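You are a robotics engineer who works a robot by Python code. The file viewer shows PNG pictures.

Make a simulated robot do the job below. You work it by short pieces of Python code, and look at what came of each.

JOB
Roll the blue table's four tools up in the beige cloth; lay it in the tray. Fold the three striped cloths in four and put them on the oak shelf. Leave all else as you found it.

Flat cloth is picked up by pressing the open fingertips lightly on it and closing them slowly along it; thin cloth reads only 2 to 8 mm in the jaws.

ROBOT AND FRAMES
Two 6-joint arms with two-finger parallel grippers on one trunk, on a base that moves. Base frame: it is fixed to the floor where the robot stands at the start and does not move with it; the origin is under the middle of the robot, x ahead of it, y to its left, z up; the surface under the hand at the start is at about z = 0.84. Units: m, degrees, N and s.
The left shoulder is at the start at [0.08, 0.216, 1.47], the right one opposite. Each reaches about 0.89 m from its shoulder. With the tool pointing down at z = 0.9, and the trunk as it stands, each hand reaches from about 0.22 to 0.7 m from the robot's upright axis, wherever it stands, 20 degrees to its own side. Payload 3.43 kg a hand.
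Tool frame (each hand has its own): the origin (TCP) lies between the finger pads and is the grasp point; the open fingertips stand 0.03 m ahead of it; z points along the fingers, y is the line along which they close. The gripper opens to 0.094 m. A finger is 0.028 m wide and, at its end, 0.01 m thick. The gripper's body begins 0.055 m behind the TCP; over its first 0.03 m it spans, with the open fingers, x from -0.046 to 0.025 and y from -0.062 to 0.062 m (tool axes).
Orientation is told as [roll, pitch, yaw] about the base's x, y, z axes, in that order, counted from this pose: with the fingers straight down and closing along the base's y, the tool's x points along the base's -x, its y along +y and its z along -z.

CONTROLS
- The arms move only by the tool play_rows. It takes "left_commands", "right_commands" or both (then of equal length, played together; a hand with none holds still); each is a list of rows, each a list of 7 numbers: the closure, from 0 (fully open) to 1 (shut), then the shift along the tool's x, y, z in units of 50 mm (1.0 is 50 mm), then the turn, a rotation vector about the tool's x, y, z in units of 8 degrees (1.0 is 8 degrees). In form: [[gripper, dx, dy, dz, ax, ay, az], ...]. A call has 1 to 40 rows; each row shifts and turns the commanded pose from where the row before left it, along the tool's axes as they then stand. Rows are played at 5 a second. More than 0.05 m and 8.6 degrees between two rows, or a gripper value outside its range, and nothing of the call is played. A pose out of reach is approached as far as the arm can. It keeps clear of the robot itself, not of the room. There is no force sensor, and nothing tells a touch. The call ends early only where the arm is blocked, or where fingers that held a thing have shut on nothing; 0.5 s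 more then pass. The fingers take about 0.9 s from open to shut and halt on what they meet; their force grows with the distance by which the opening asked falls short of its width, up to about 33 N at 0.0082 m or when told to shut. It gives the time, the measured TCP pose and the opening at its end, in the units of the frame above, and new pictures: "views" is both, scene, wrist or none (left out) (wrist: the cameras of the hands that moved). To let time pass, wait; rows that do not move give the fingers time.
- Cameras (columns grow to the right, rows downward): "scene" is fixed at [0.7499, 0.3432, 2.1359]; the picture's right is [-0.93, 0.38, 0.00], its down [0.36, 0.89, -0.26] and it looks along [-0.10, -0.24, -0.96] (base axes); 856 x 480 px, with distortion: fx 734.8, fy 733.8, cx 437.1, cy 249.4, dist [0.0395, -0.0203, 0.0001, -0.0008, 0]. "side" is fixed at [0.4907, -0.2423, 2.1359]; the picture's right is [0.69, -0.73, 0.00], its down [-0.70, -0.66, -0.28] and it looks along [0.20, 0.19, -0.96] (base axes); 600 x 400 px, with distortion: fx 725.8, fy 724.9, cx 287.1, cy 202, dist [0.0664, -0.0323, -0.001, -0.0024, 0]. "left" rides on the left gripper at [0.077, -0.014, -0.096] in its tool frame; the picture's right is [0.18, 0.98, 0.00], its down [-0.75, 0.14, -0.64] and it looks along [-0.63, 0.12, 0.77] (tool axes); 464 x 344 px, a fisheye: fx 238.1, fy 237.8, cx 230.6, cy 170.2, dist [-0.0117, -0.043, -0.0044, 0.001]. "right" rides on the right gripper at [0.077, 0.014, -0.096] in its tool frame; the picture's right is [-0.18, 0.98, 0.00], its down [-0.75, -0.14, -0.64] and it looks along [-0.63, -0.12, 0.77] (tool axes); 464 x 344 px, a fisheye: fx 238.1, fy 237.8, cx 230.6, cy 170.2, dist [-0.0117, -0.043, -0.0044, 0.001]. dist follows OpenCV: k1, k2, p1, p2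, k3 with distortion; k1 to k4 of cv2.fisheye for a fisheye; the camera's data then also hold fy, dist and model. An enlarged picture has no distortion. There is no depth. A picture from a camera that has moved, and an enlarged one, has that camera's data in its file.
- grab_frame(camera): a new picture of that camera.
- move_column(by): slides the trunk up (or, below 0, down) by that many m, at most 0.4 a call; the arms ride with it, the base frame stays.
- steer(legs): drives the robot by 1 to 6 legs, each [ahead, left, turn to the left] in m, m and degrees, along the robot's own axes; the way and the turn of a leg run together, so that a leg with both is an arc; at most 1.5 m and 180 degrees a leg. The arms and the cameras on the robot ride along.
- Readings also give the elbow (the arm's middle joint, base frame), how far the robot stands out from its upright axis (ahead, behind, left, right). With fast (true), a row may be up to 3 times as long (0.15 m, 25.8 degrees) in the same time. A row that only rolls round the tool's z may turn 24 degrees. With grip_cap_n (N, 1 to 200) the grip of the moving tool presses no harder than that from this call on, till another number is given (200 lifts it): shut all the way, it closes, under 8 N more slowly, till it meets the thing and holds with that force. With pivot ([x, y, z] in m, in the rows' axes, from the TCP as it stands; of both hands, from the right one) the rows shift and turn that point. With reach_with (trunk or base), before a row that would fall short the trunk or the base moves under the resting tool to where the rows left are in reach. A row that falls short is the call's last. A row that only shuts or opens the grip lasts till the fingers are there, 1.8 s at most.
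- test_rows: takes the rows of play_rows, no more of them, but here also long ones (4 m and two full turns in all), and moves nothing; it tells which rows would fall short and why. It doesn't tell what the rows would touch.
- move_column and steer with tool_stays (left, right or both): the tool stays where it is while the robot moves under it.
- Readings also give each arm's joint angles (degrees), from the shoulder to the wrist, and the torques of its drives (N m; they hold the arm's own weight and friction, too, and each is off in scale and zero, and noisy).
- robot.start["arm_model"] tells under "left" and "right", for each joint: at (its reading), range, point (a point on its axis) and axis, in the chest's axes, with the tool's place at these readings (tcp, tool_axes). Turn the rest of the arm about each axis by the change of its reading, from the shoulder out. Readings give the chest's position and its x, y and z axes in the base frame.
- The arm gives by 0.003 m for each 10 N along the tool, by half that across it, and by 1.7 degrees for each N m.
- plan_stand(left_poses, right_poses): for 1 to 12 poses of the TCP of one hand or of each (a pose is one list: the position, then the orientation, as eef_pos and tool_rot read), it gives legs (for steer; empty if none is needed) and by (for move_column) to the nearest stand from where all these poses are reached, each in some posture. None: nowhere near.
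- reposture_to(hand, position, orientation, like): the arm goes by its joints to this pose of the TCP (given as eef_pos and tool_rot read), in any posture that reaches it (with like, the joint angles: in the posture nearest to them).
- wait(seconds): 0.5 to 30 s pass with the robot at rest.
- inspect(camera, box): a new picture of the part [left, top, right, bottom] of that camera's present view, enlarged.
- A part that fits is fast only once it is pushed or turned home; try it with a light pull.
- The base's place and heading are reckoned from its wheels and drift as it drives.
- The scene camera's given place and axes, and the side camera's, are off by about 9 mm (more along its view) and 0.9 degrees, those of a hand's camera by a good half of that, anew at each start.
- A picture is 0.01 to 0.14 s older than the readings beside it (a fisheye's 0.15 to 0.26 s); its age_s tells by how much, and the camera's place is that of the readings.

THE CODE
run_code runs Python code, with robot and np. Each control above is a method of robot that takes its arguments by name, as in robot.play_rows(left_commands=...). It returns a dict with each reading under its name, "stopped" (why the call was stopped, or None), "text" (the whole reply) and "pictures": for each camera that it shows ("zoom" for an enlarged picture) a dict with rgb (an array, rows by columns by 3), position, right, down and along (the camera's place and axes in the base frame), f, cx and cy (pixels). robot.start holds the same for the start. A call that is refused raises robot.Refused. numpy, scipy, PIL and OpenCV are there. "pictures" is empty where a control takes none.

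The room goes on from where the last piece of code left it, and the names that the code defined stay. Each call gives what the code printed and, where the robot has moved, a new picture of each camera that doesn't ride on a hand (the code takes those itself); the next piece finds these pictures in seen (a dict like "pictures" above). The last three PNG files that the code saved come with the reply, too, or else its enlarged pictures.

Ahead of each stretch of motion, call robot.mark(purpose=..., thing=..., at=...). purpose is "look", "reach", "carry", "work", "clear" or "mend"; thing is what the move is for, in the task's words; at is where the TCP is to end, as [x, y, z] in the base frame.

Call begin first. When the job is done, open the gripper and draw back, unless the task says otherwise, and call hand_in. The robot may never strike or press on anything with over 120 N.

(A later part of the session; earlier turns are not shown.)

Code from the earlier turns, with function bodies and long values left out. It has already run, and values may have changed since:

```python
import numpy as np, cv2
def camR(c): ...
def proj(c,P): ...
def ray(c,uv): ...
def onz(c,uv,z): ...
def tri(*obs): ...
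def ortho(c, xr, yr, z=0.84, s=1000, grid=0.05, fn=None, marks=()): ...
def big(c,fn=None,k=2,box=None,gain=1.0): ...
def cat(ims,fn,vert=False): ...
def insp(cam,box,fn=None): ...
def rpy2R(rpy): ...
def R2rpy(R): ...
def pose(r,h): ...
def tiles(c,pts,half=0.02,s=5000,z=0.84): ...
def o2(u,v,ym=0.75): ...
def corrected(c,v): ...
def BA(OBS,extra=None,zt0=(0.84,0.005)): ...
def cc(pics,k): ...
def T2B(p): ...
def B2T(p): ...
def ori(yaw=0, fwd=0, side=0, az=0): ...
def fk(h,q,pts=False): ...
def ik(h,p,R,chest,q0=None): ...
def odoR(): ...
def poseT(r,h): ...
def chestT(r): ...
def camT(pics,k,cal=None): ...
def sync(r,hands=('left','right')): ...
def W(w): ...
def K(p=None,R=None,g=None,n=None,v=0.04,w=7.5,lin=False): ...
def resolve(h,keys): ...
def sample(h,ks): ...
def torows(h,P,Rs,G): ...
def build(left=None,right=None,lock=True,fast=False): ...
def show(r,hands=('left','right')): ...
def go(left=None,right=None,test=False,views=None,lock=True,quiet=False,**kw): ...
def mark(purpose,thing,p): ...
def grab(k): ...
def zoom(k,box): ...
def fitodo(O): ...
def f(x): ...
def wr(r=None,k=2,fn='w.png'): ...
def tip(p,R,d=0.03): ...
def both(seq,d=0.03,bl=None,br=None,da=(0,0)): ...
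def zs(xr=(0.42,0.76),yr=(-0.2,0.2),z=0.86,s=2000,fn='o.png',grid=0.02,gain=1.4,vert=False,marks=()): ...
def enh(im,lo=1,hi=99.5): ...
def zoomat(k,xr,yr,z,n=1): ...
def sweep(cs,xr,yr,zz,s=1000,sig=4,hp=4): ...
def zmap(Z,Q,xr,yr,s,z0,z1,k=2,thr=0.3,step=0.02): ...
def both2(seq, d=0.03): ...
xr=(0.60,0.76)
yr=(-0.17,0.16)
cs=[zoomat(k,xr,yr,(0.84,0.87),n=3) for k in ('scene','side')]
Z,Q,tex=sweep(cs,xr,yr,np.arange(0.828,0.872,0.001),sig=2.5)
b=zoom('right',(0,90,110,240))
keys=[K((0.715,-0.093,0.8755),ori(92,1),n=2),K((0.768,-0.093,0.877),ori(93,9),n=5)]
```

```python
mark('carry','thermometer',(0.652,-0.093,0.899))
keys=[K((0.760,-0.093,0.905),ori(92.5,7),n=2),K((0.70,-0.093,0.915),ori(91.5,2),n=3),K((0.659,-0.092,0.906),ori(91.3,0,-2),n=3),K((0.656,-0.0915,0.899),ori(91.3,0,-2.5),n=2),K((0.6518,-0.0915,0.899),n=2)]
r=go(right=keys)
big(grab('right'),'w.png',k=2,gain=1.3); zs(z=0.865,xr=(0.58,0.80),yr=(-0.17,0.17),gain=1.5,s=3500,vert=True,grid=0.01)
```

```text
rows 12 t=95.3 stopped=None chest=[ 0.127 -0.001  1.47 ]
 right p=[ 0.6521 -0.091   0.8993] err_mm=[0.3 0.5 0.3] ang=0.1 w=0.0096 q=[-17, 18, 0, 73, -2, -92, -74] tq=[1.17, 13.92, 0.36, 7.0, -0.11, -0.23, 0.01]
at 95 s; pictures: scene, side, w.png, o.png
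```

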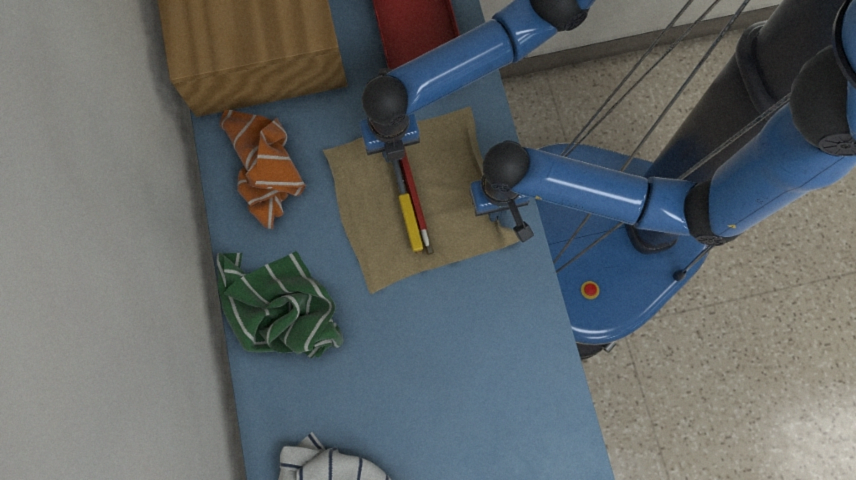

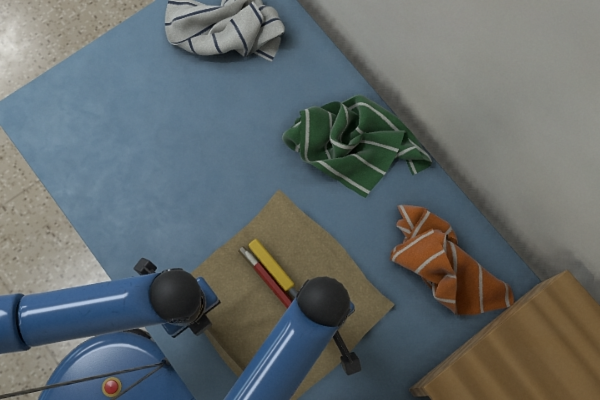

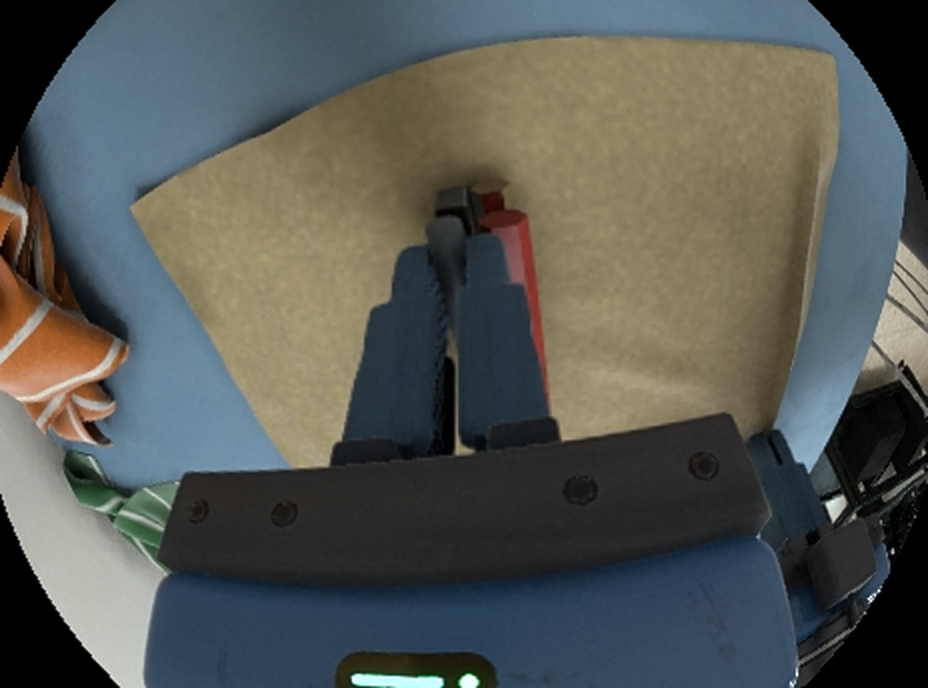

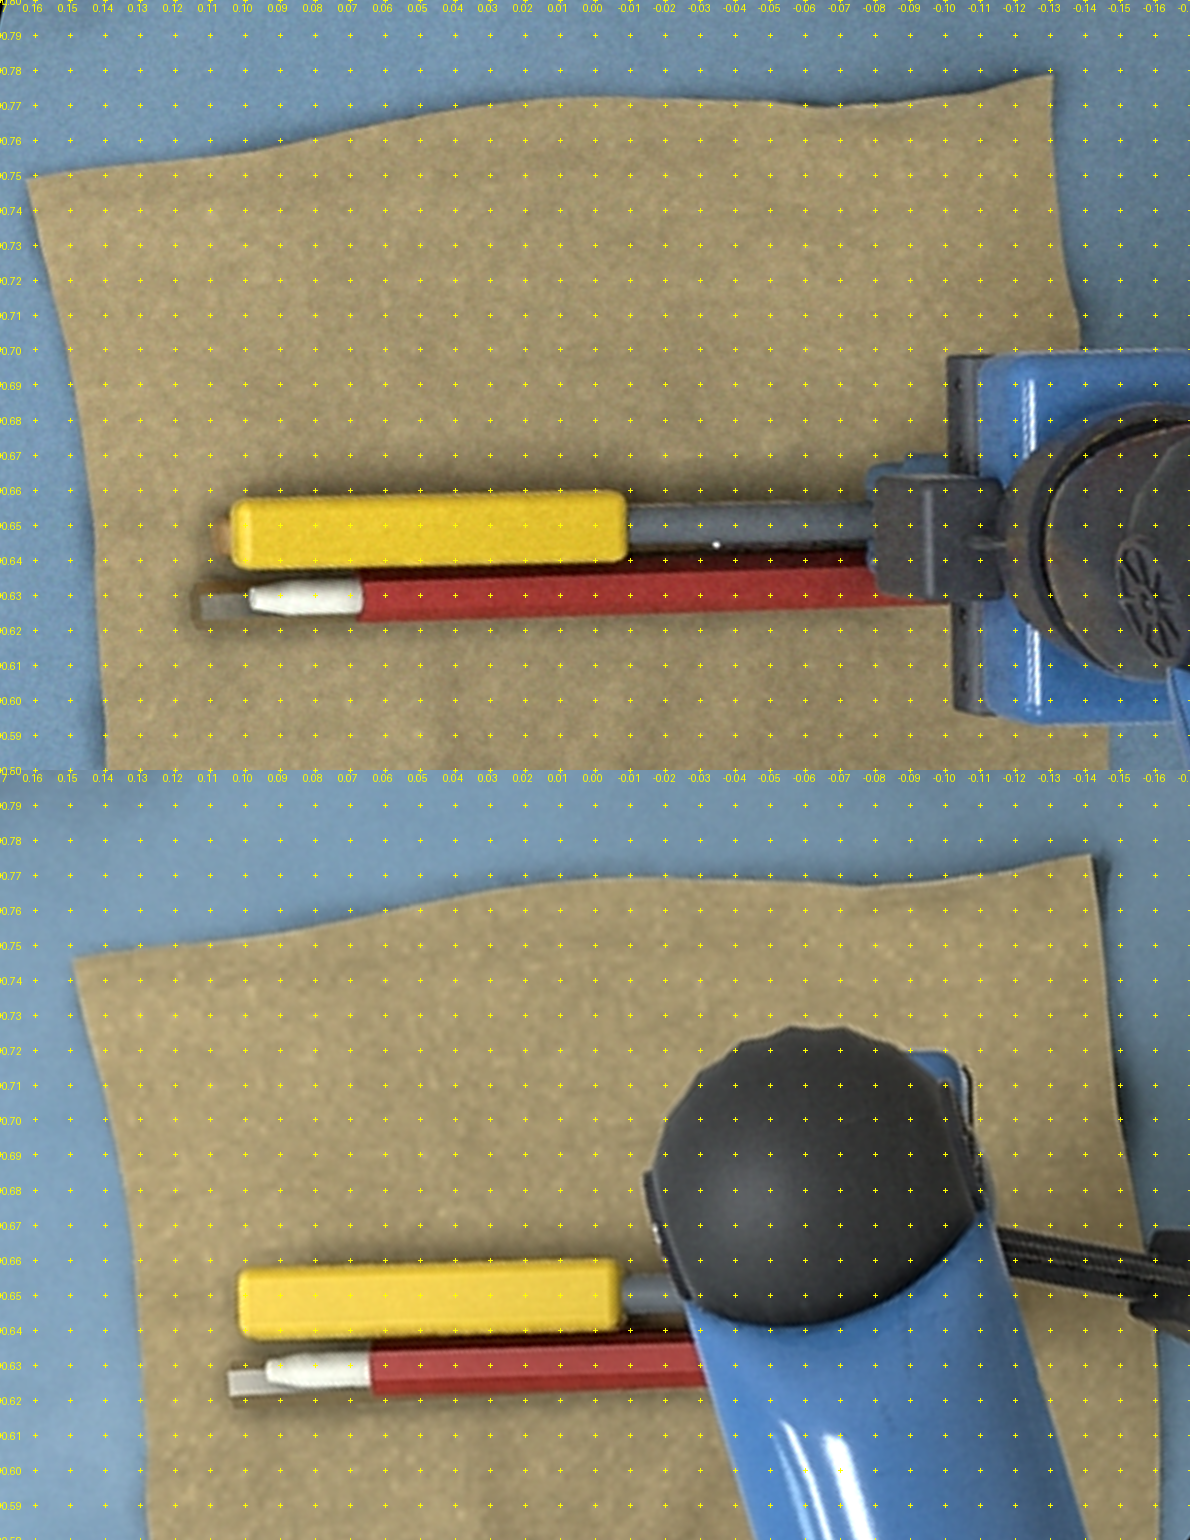

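```python
mark('clear','thermometer',(0.66,-0.09,0.92))
r=go(right=[K((0.651,-0.0915,0.8985),n=1),K(g=W(0.016),n=1)],left=[K(n=1),K(g=W(0.022),n=1)],quiet=True)
BL,BR=0.078,-0.068
mark('reach','beige cloth (far edge)',(0.741,0.078,0.87))
L=[K((0.495,0.06,0.905),n=2),K((0.63,0.07,0.94),g=W(0.03),n=4),K((0.739,0.078,0.925),n=4)]
Rr=[K((0.652,-0.091,0.92),n=2),K((0.70,-0.078,0.935),ori(90),g=W(0.03),n=4),K((0.748,-0.068,0.925),n=4)]
r=go(left=L,right=Rr)
r=robot.move_column(by=-0.03); sync(r); show(r)
wr(); zs(z=0.842,xr=(0.42,0.80),gain=1.5)
```

```text
rows 10 t=98.8 stopped=None chest=[ 0.127 -0.001  1.47 ]
 left p=[0.7385 0.0784 0.9261] err_mm=[-0.5  0.4  1.1] ang=0.1 w=0.0310 q=[-14, 34, 0, 52, 0, -86, -76] tq=[-0.35, 21.81, -0.1, 6.98, -0.1, -0.16, 0.12]
 right p=[ 0.7475 -0.0677  0.926 ] err_mm=[-0.5  0.3  1. ] ang=0.2 w=0.0298 q=[-16, 37, 0, 46, 0, -83, -74] tq=[1.42, 18.03, 0.36, 7.2, -0.01, -0.26, -0.02]
t=99.8 stopped=None chest=[ 0.126 -0.001  1.44 ]
 left p=[0.7382 0.0784 0.8964] err_mm=[0. 0. 0.] ang=0.0 w=0.0310 q=[-14, 34, 0, 52, 0, -86, -76] tq=[0.27, 22.54, -0.21, 6.1, 0.0, 0.04, -0.03]
 right p=[ 0.7475 -0.0677  0.896 ] err_mm=[0. 0. 0.] ang=0.0 w=0.0298 q=[-16, 38, 0, 46, 0, -83, -74] tq=[1.27, 18.23, 0.36, 6.57, -0.03, -0.12, -0.02]
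at 100 s; pictures: scene, side, w.png, o.png
```

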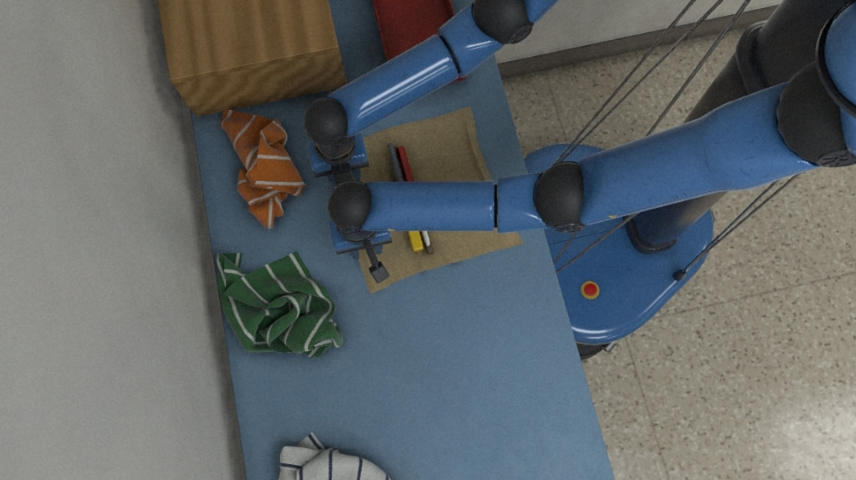

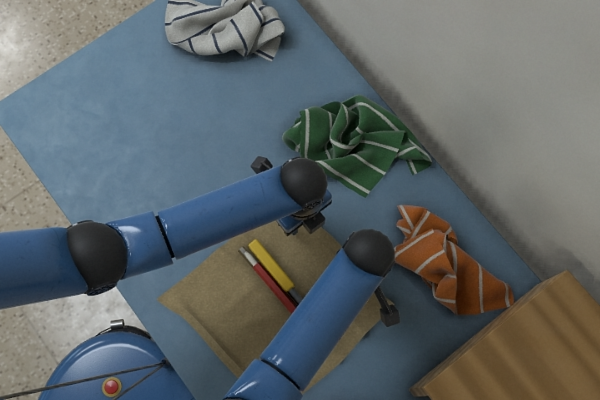

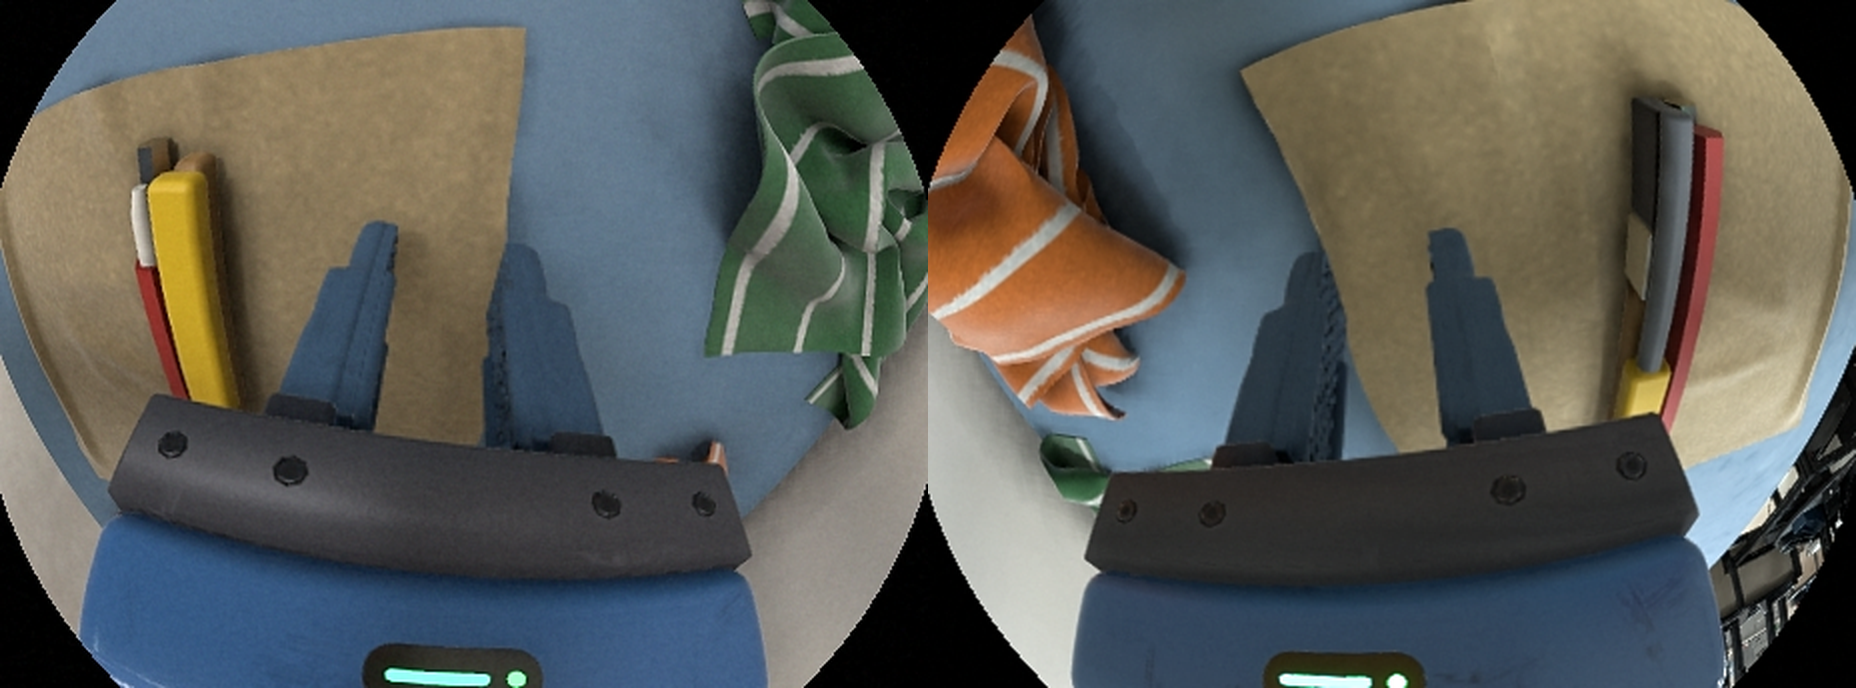

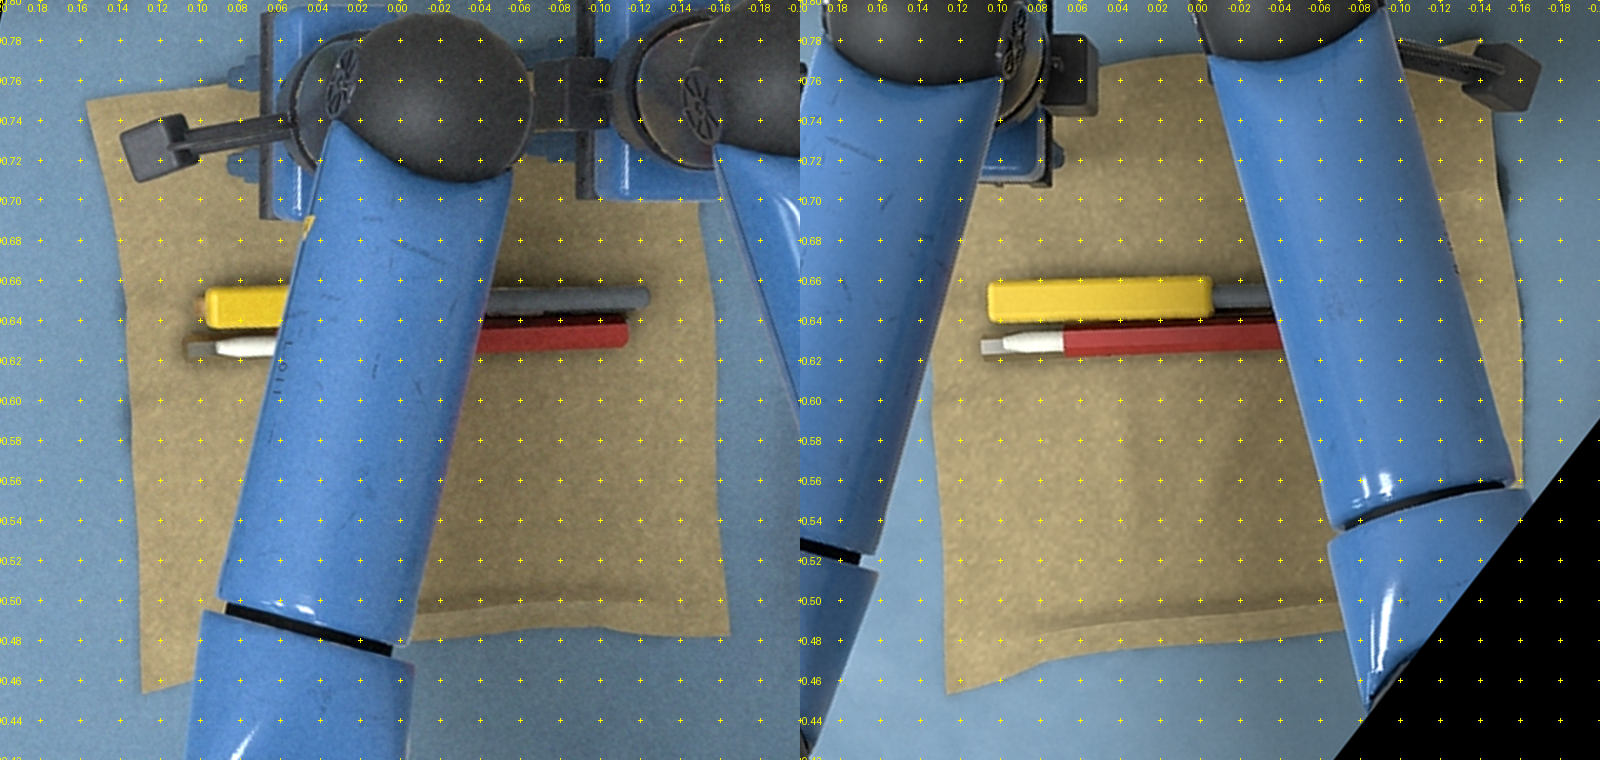

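```python
r=go(**both([(0.741,0.851,0,None,2),(0.741,0.8402,0,None,2)],da=(0,0.009)))
mark('work','beige cloth (fold the far edge over the tools)',(0.606,0.078,0.905))
r=go(**both([(0.730,0.8402,0,1,6)],da=(0,0.009)))
wr(fn='w0.png')
seq=[((0.722,0.860),(0.731,0.861),3,None,2),((0.704,0.886),(0.710,0.890),12,None,2),((0.674,0.903),(0.676,0.910),25,None,2),((0.645,0.902),(0.641,0.908),37,None,2)]
r=go(**both2(seq))
wr()
```

```text
rows 4 t=101.4 stopped=None chest=[ 0.126 -0.001  1.44 ]
 left p=[0.7411 0.0774 0.8718] err_mm=[ 0.1 -0.6  1.6] ang=0.4 w=0.0300 q=[-14, 37, 0, 42, 0, -79, -76] tq=[-0.31, 19.33, 0.2, 5.22, 0.05, -0.16, 0.01]
 right p=[ 0.7497 -0.0679  0.8715] err_mm=[-0.3  0.1  1.3] ang=0.2 w=0.0298 q=[-15, 41, 0, 35, 0, -76, -75] tq=[1.24, 17.39, 0.31, 5.81, 0.05, -0.35, -0.03]
rows 6 t=103.1 stopped=None chest=[ 0.125 -0.001  1.44 ]
 left p=[0.7308 0.0772 0.8718] err_mm=[ 0.8 -0.8  1.6] ang=0.1 w=0.0024 q=[-15, 34, 0, 47, 0, -81, -76] tq=[-0.38, 19.46, -0.47, 5.26, -0.15, -0.09, -0.02]
 right p=[ 0.7386 -0.0683  0.8717] err_mm=[-0.4 -0.3  1.5] ang=0.4 w=0.0020 q=[-15, 37, 0, 42, 0, -79, -75] tq=[1.7, 16.79, 0.4, 5.45, -0.05, -0.3, -0.04]
rows 8 t=105.6 stopped=None chest=[ 0.127 -0.001  1.44 ]
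 left p=[0.6272 0.0775 0.9253] err_mm=[ 0.3 -0.5 -0.7] ang=0.2 w=0.0022 q=[-25, -5, 0, 104, -16, -66, -63] tq=[-0.05, 9.92, -0.61, 7.59, -0.47, 0.28, -0.02]
 right p=[ 0.6236 -0.0684  0.9318] err_mm=[ 0.6 -0.4 -0.2] ang=0.3 w=0.0020 q=[-27, -4, 0, 105, -17, -67, -61] tq=[2.34, 8.13, 0.34, 7.4, -0.4, 0.29, -0.08]
at 106 s; pictures: scene, side, w0.png, w.png
```

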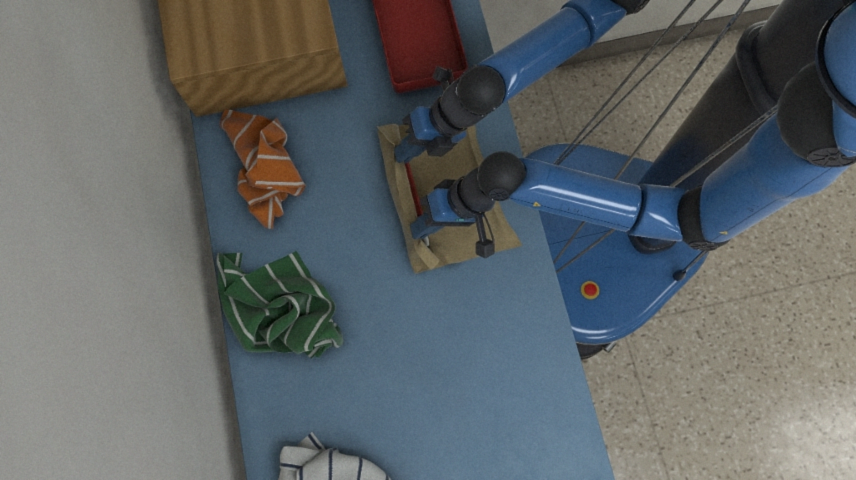

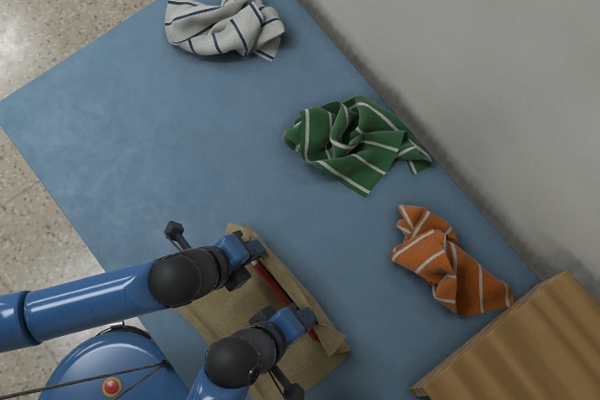

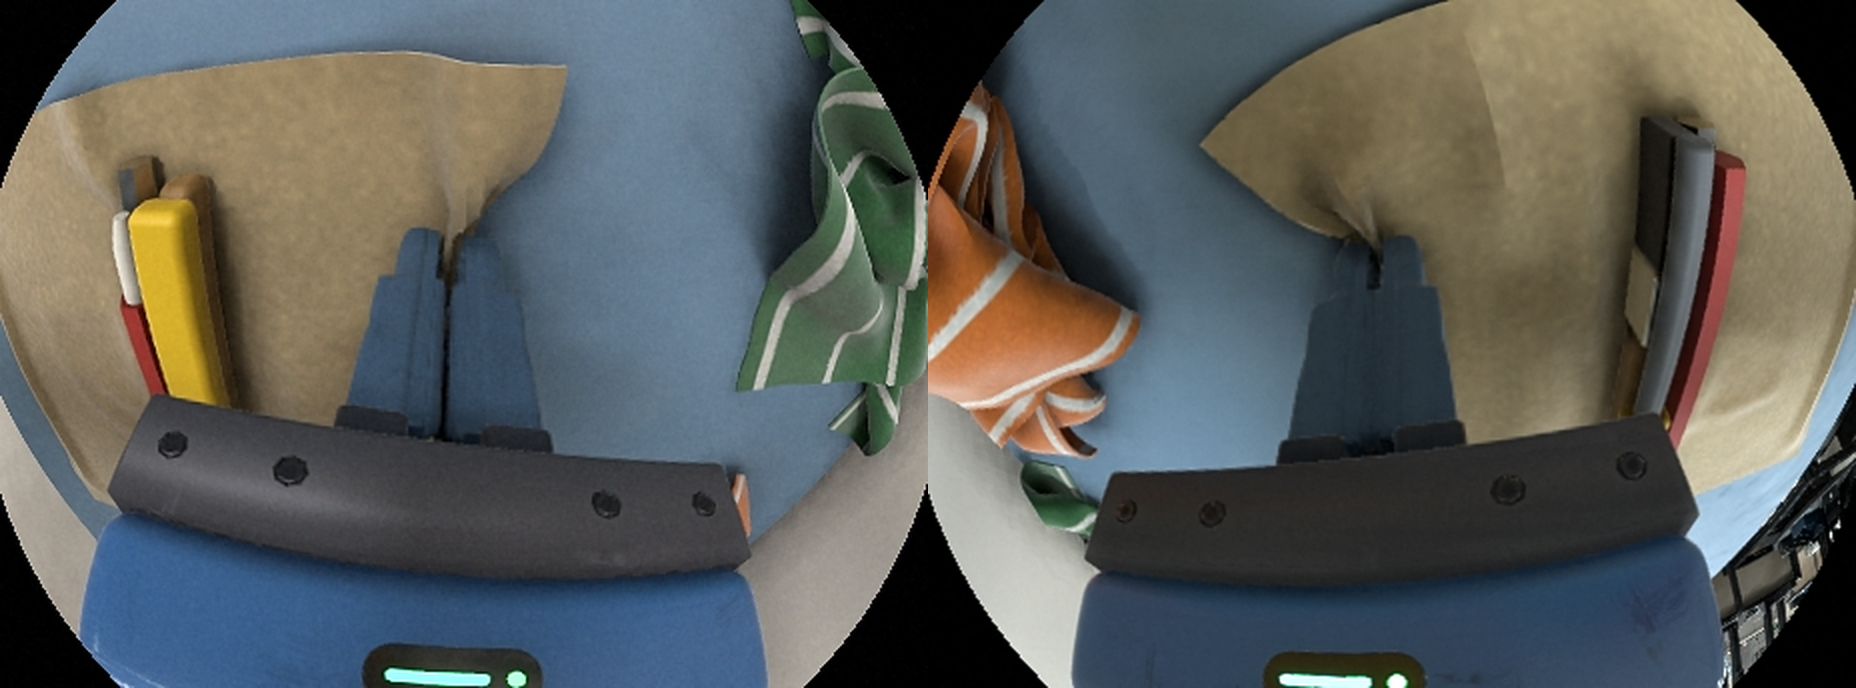

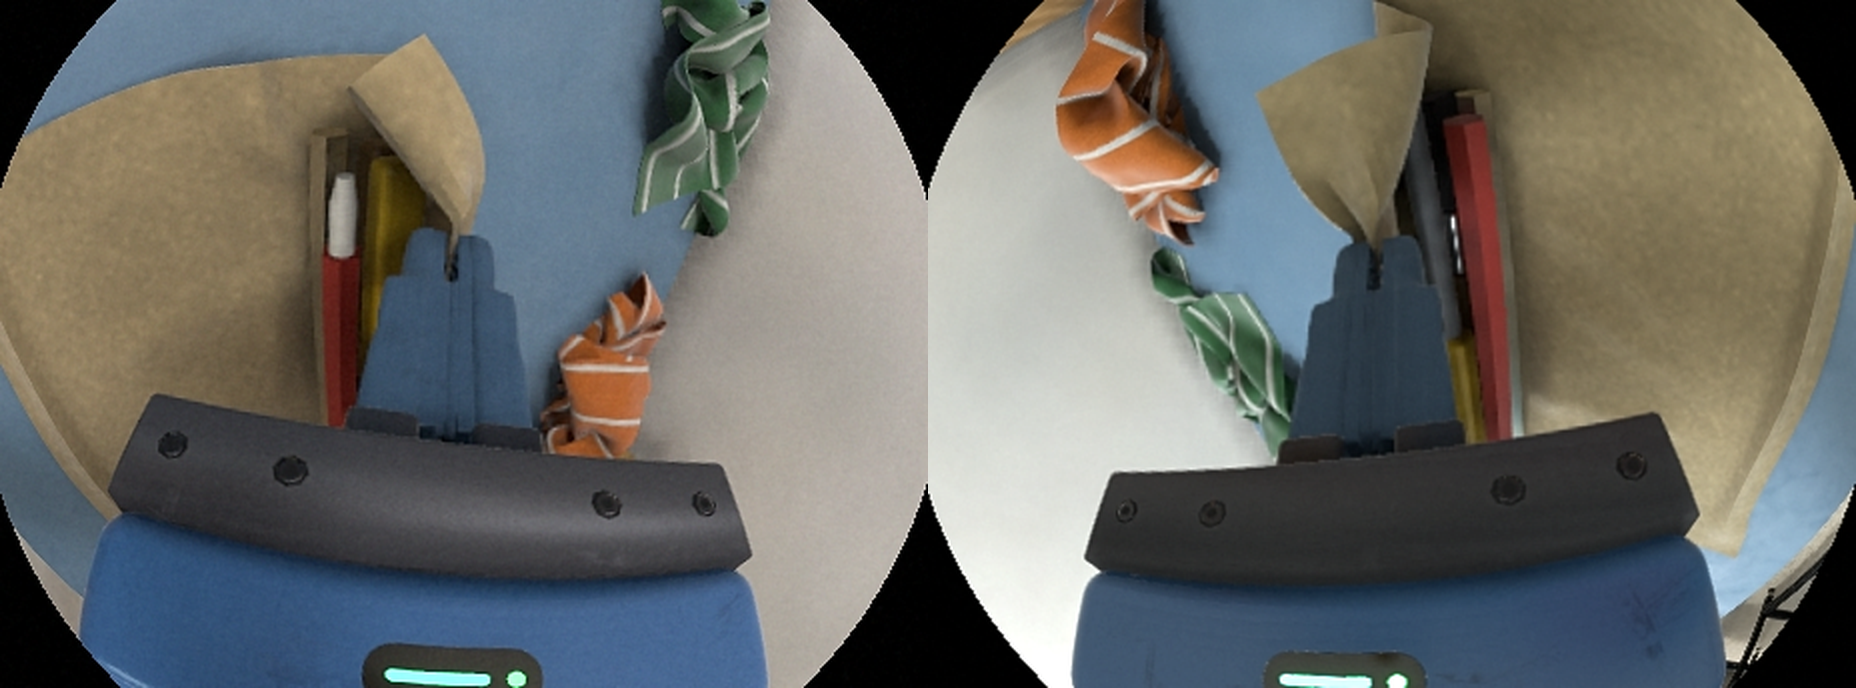

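```python
seq=[((0.629,0.894),(0.623,0.896),42,None,2),((0.618,0.881),(0.611,0.880),46,None,2)]
r=go(**both2(seq))
wr(); zs(z=0.87,xr=(0.54,0.72),yr=(-0.18,0.18),gain=1.5,s=3500,vert=True,grid=0.01)
```

```text
rows 4 t=107.6 stopped=None chest=[ 0.126 -0.001  1.44 ]
 left p=[0.5966 0.0773 0.9018] err_mm=[ 0.2 -0.7 -0. ] ang=0.3 w=0.0022 q=[-29, -12, 0, 103, -26, -52, -51] tq=[0.0, 6.5, -0.16, 7.48, -0.57, 0.43, -0.07]
 right p=[ 0.5887 -0.0685  0.9007] err_mm=[-0.8 -0.5 -0.1] ang=0.2 w=0.0020 q=[-32, -12, 0, 102, -29, -53, -48] tq=[1.92, 5.89, 0.19, 7.96, -0.51, 0.25, -0.09]
at 108 s; pictures: scene, side, w.png, o.png
```

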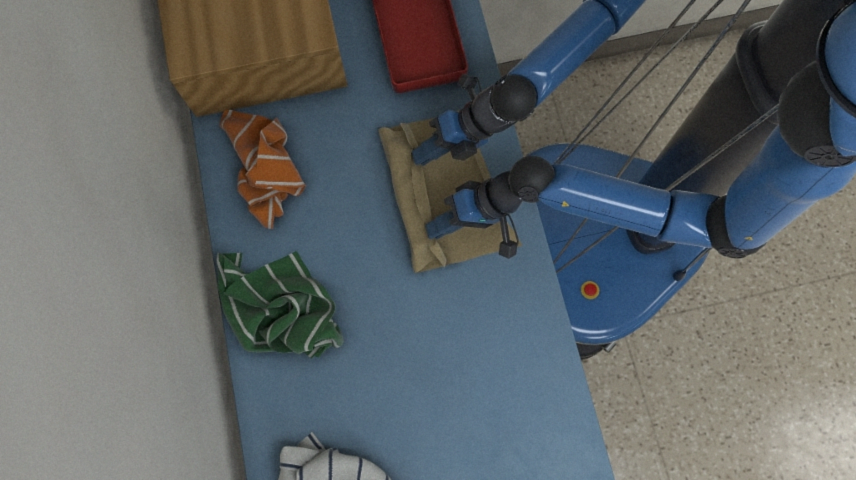

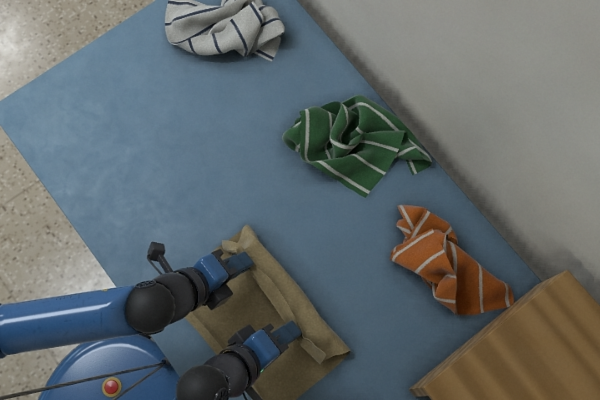

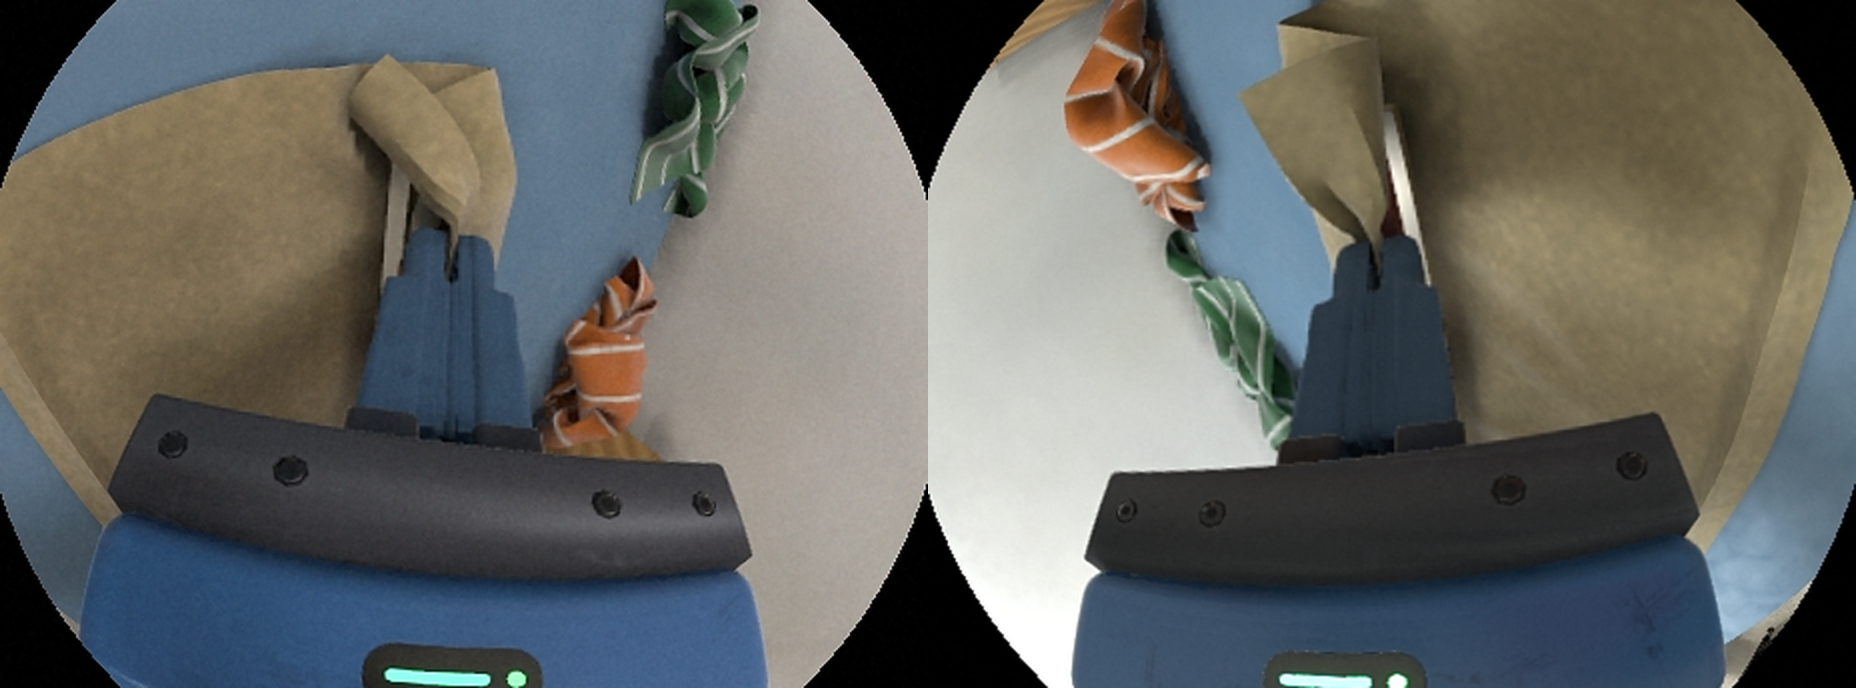

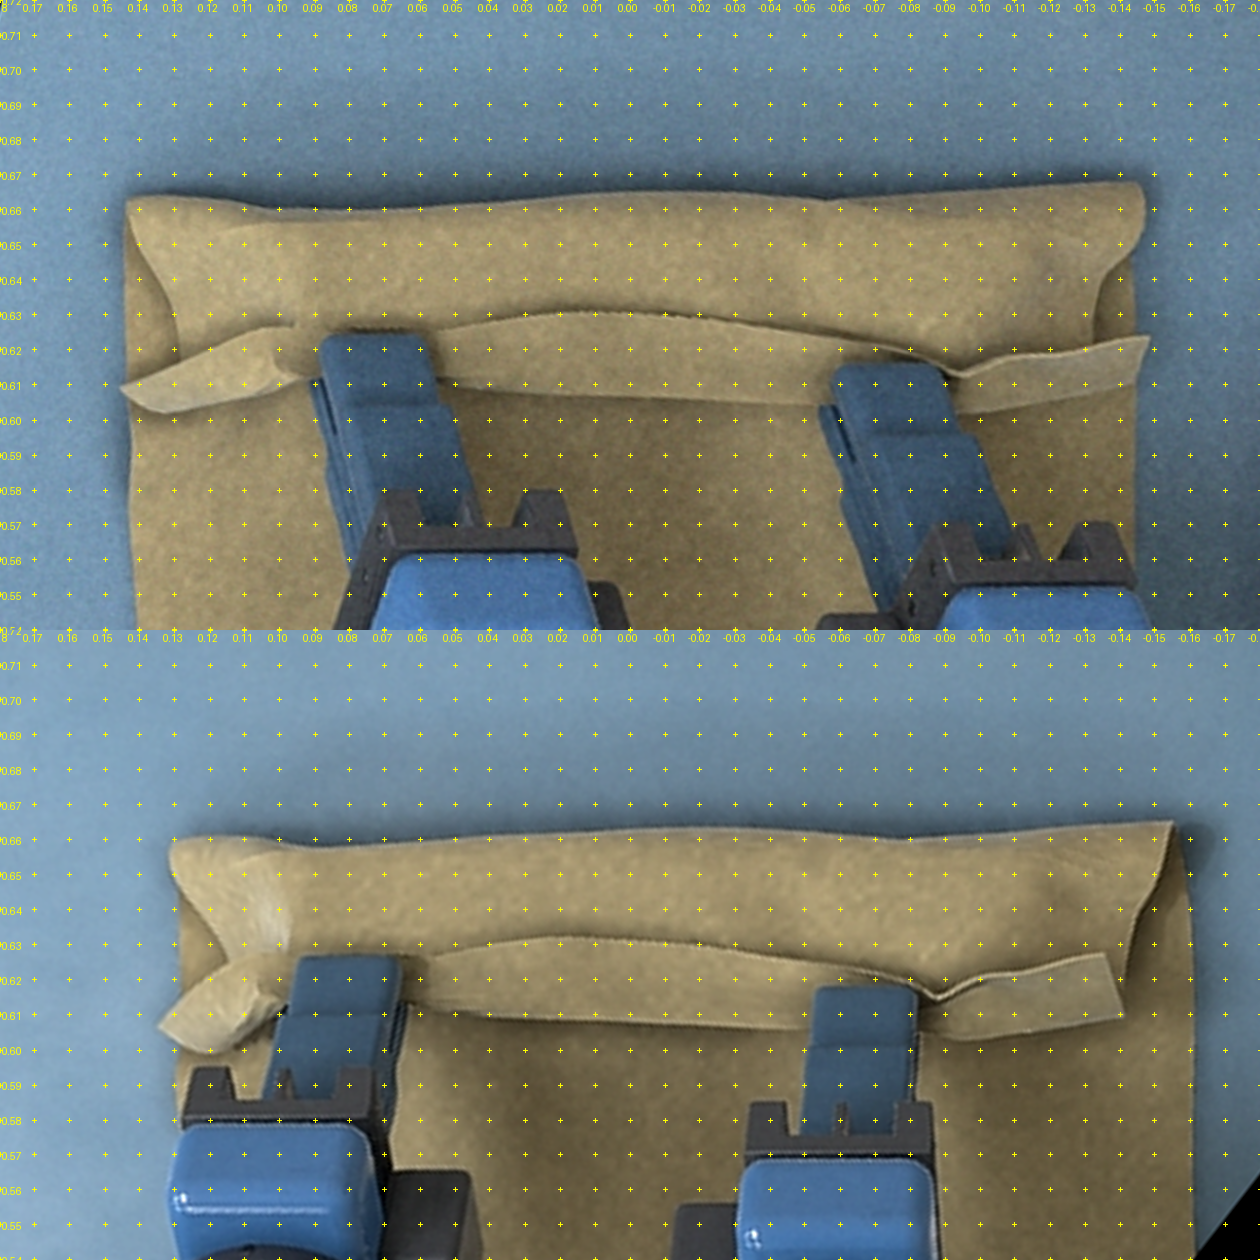

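```python
mark('clear','beige cloth',(0.56,0.07,0.90))
r=go(**both2([((0.617,0.880),(0.610,0.879),46,W(0.020),2)]),quiet=True)
mark('reach','beige cloth (near edge)',(0.49,0.058,0.87))
k1=both2([((0.585,0.876),(0.580,0.876),42,W(0.024),3)])
BL,BR=0.058,-0.094
k2=both2([((0.53,0.885),(0.535,0.885),18,W(0.03),4),((0.493,0.870),(0.506,0.870),0,None,3)])
r=go(left=k1['left']+k2['left'],right=k1['right']+k2['right'])
wr()
xr=(0.56,0.69); yr=(-0.18,0.16)
cs=[zoomat(k,xr,yr,(0.84,0.89),n=2) for k in ('scene','side')]
Z,Q,tex=sweep(cs,xr,yr,np.arange(0.83,0.89,0.001),sig=3)
zmap(Z+0.004,Q,xr,yr,1000,0.835,0.885,k=4,step=0.01).save('zm.png')
cat([enh(ortho(c,xr,yr,z=0.86,s=4000,grid=0.01)) for c in cs],'o1.png',vert=True)
```

```text
rows 10 t=116.0 stopped=None chest=[ 0.127 -0.001  1.44 ]
 left p=[0.4937 0.0575 0.9001] err_mm=[ 0.7 -0.5  0.1] ang=0.4 w=0.0304 q=[-28, -4, 0, 106, 0, -102, -62] tq=[-0.59, 8.22, 0.08, 6.84, -0.03, -0.11, 0.04]
 right p=[ 0.5064 -0.0948  0.9009] err_mm=[ 0.4 -0.8  0.9] ang=0.5 w=0.0300 q=[-22, -5, 0, 107, 0, -102, -68] tq=[1.59, 7.43, 0.28, 6.96, 0.01, -0.22, -0.04]
at 116 s; pictures: scene, side, w.png, zm.png, o1.png
```

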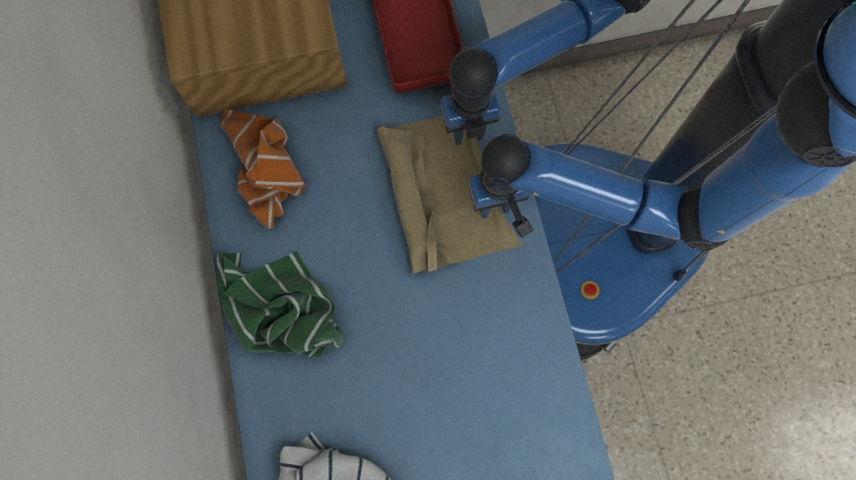

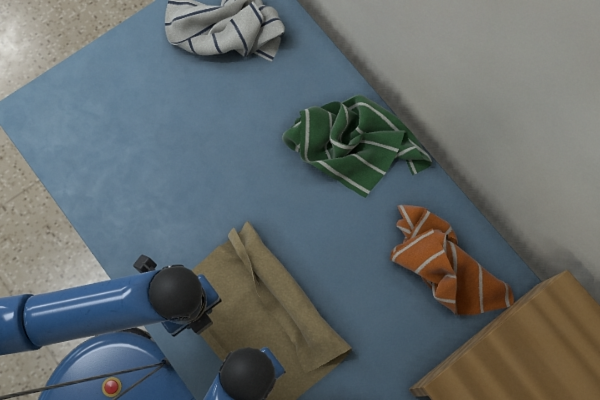

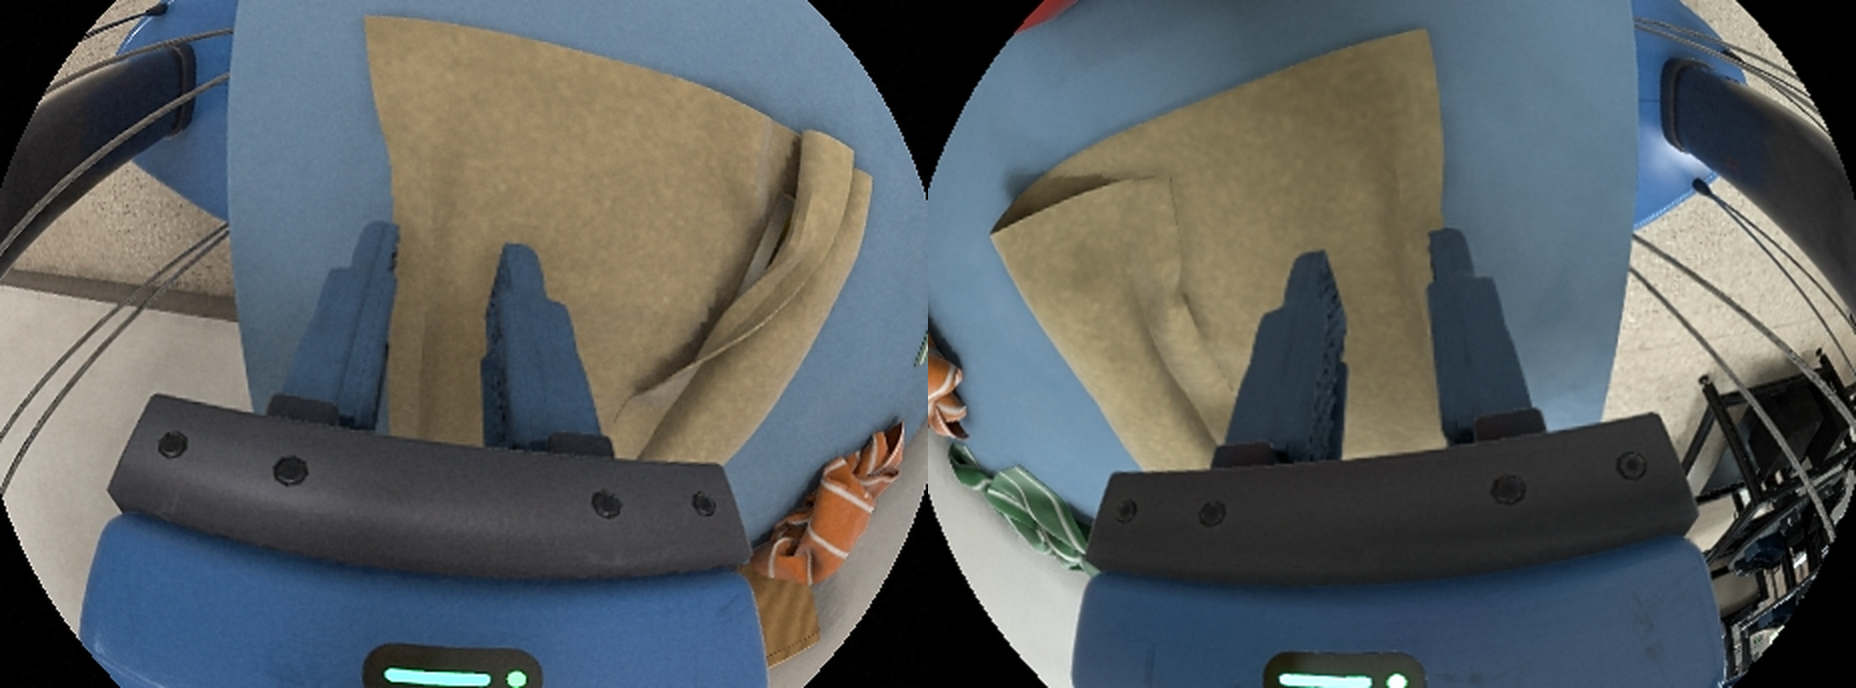

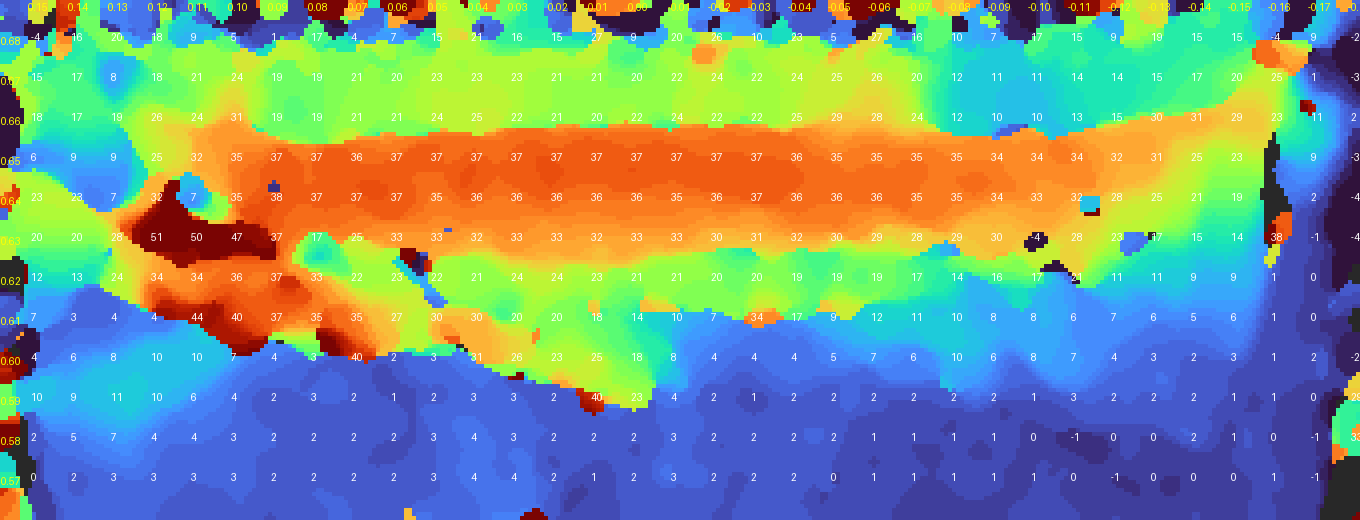

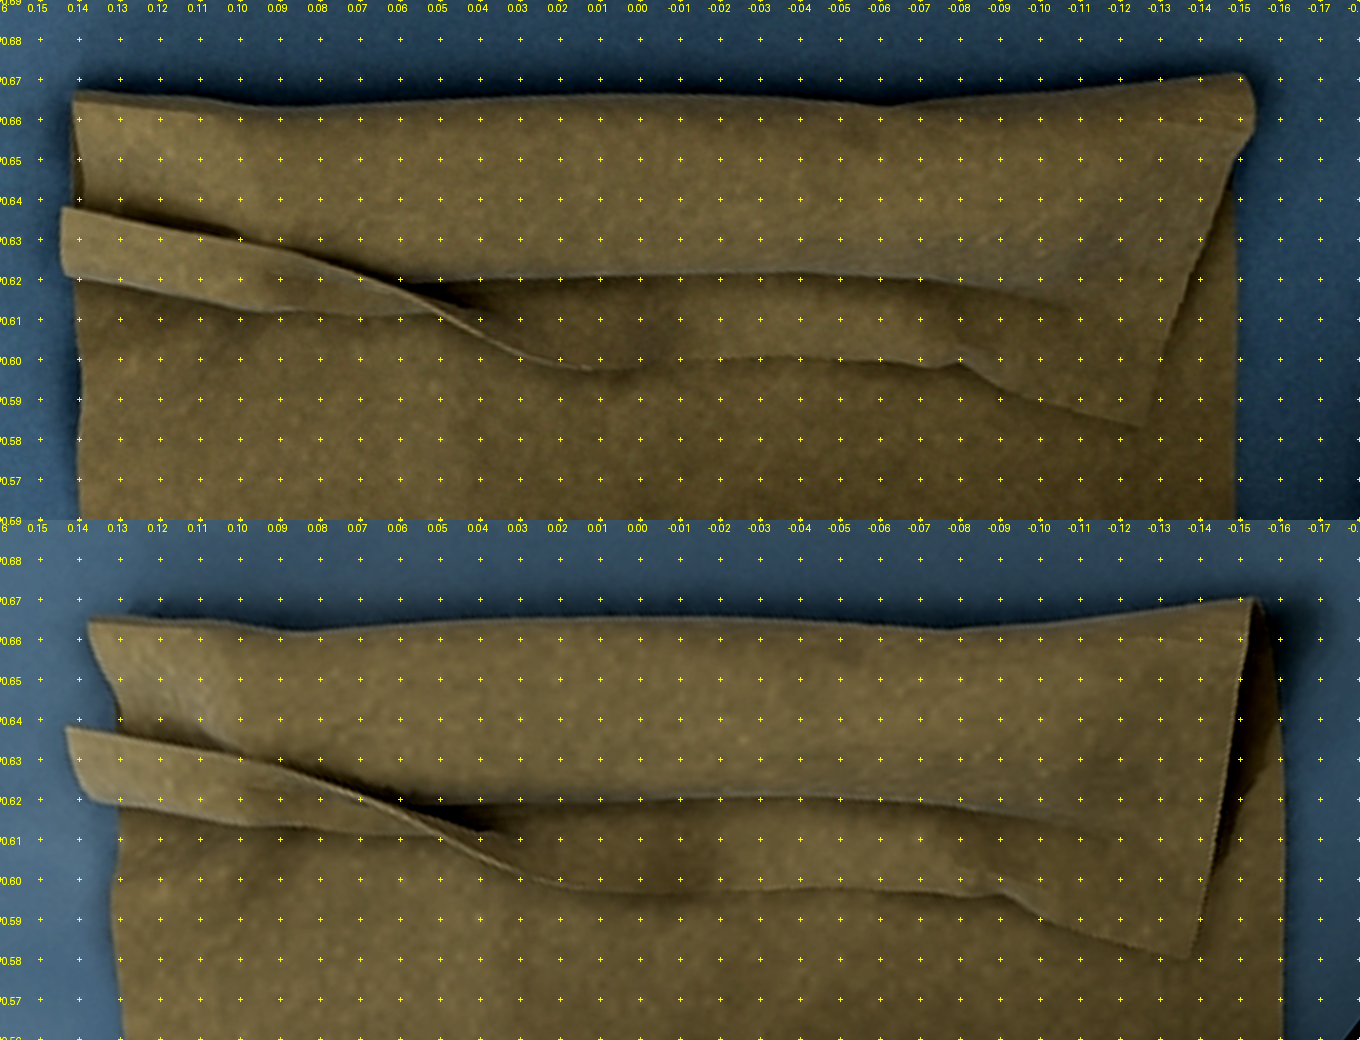

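```python
r=go(**both([(0.490,0.852,0,None,2),(0.490,0.8402,0,None,2)],da=(0,0.014)))
mark('work','beige cloth (wind the free end round the tools)',(0.68,0.058,0.92))
r=go(**both([(0.500,0.8402,0,1,6)],da=(0,0.014)))
wr(fn='w0.png')
seq=[((0.510,0.866),(0.523,0.864),0,None,2),((0.542,0.912),(0.551,0.903),0,None,2),((0.592,0.942),(0.594,0.929),-2,None,2),((0.642,0.940),(0.636,0.926),-6,None,2)]
go(**both2(seq),test=True)
r=go(**both2(seq))
wr()
```

```text
rows 4 t=117.0 stopped=None chest=[ 0.126 -0.001  1.44 ]
 left p=[0.4904 0.057  0.8716] err_mm=[ 0.4 -1.   1.4] ang=0.3 w=0.0304 q=[-29, -5, 0, 102, 0, -97, -61] tq=[-0.64, 6.46, -0.16, 5.43, 0.03, -0.09, -0.07]
 right p=[ 0.504  -0.0946  0.8713] err_mm=[ 0.  -0.6  1.1] ang=0.4 w=0.0300 q=[-22, -5, 0, 102, 0, -97, -68] tq=[1.15, 7.0, 0.24, 6.33, 0.0, -0.19, 0.01]
rows 6 t=118.5 stopped=None chest=[ 0.126 -0.001  1.44 ]
 left p=[0.5006 0.0571 0.8717] err_mm=[ 0.6 -0.9  1.5] ang=0.3 w=0.0026 q=[-28, -4, 0, 100, 0, -97, -62] tq=[0.37, 8.4, 0.38, 6.08, -0.12, 0.01, -0.02]
 right p=[ 0.5141 -0.0942  0.8715] err_mm=[ 0.1 -0.2  1.3] ang=0.4 w=0.0020 q=[-22, -4, 0, 101, 0, -97, -69] tq=[1.12, 7.48, 0.29, 6.77, -0.09, -0.16, -0.01]
rows 8
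every row is in reach
rows 8 t=120.7 stopped=None chest=[ 0.126 -0.001  1.44 ]
 left p=[0.6457 0.0578 0.9702] err_mm=[ 0.6 -0.2  0.4] ang=0.3 w=0.0024 q=[-19, 22, 0, 84, 2, -112, -70] tq=[-0.16, 18.07, 0.26, 6.77, -0.06, -0.12, 0.0]
 right p=[ 0.6395 -0.0944  0.9568] err_mm=[ 0.4 -0.4  1. ] ang=0.2 w=0.0020 q=[-15, 19, 0, 86, 2, -111, -74] tq=[1.46, 13.75, 0.23, 7.15, -0.08, -0.26, 0.0]
at 121 s; pictures: scene, side, w0.png, w.png
```

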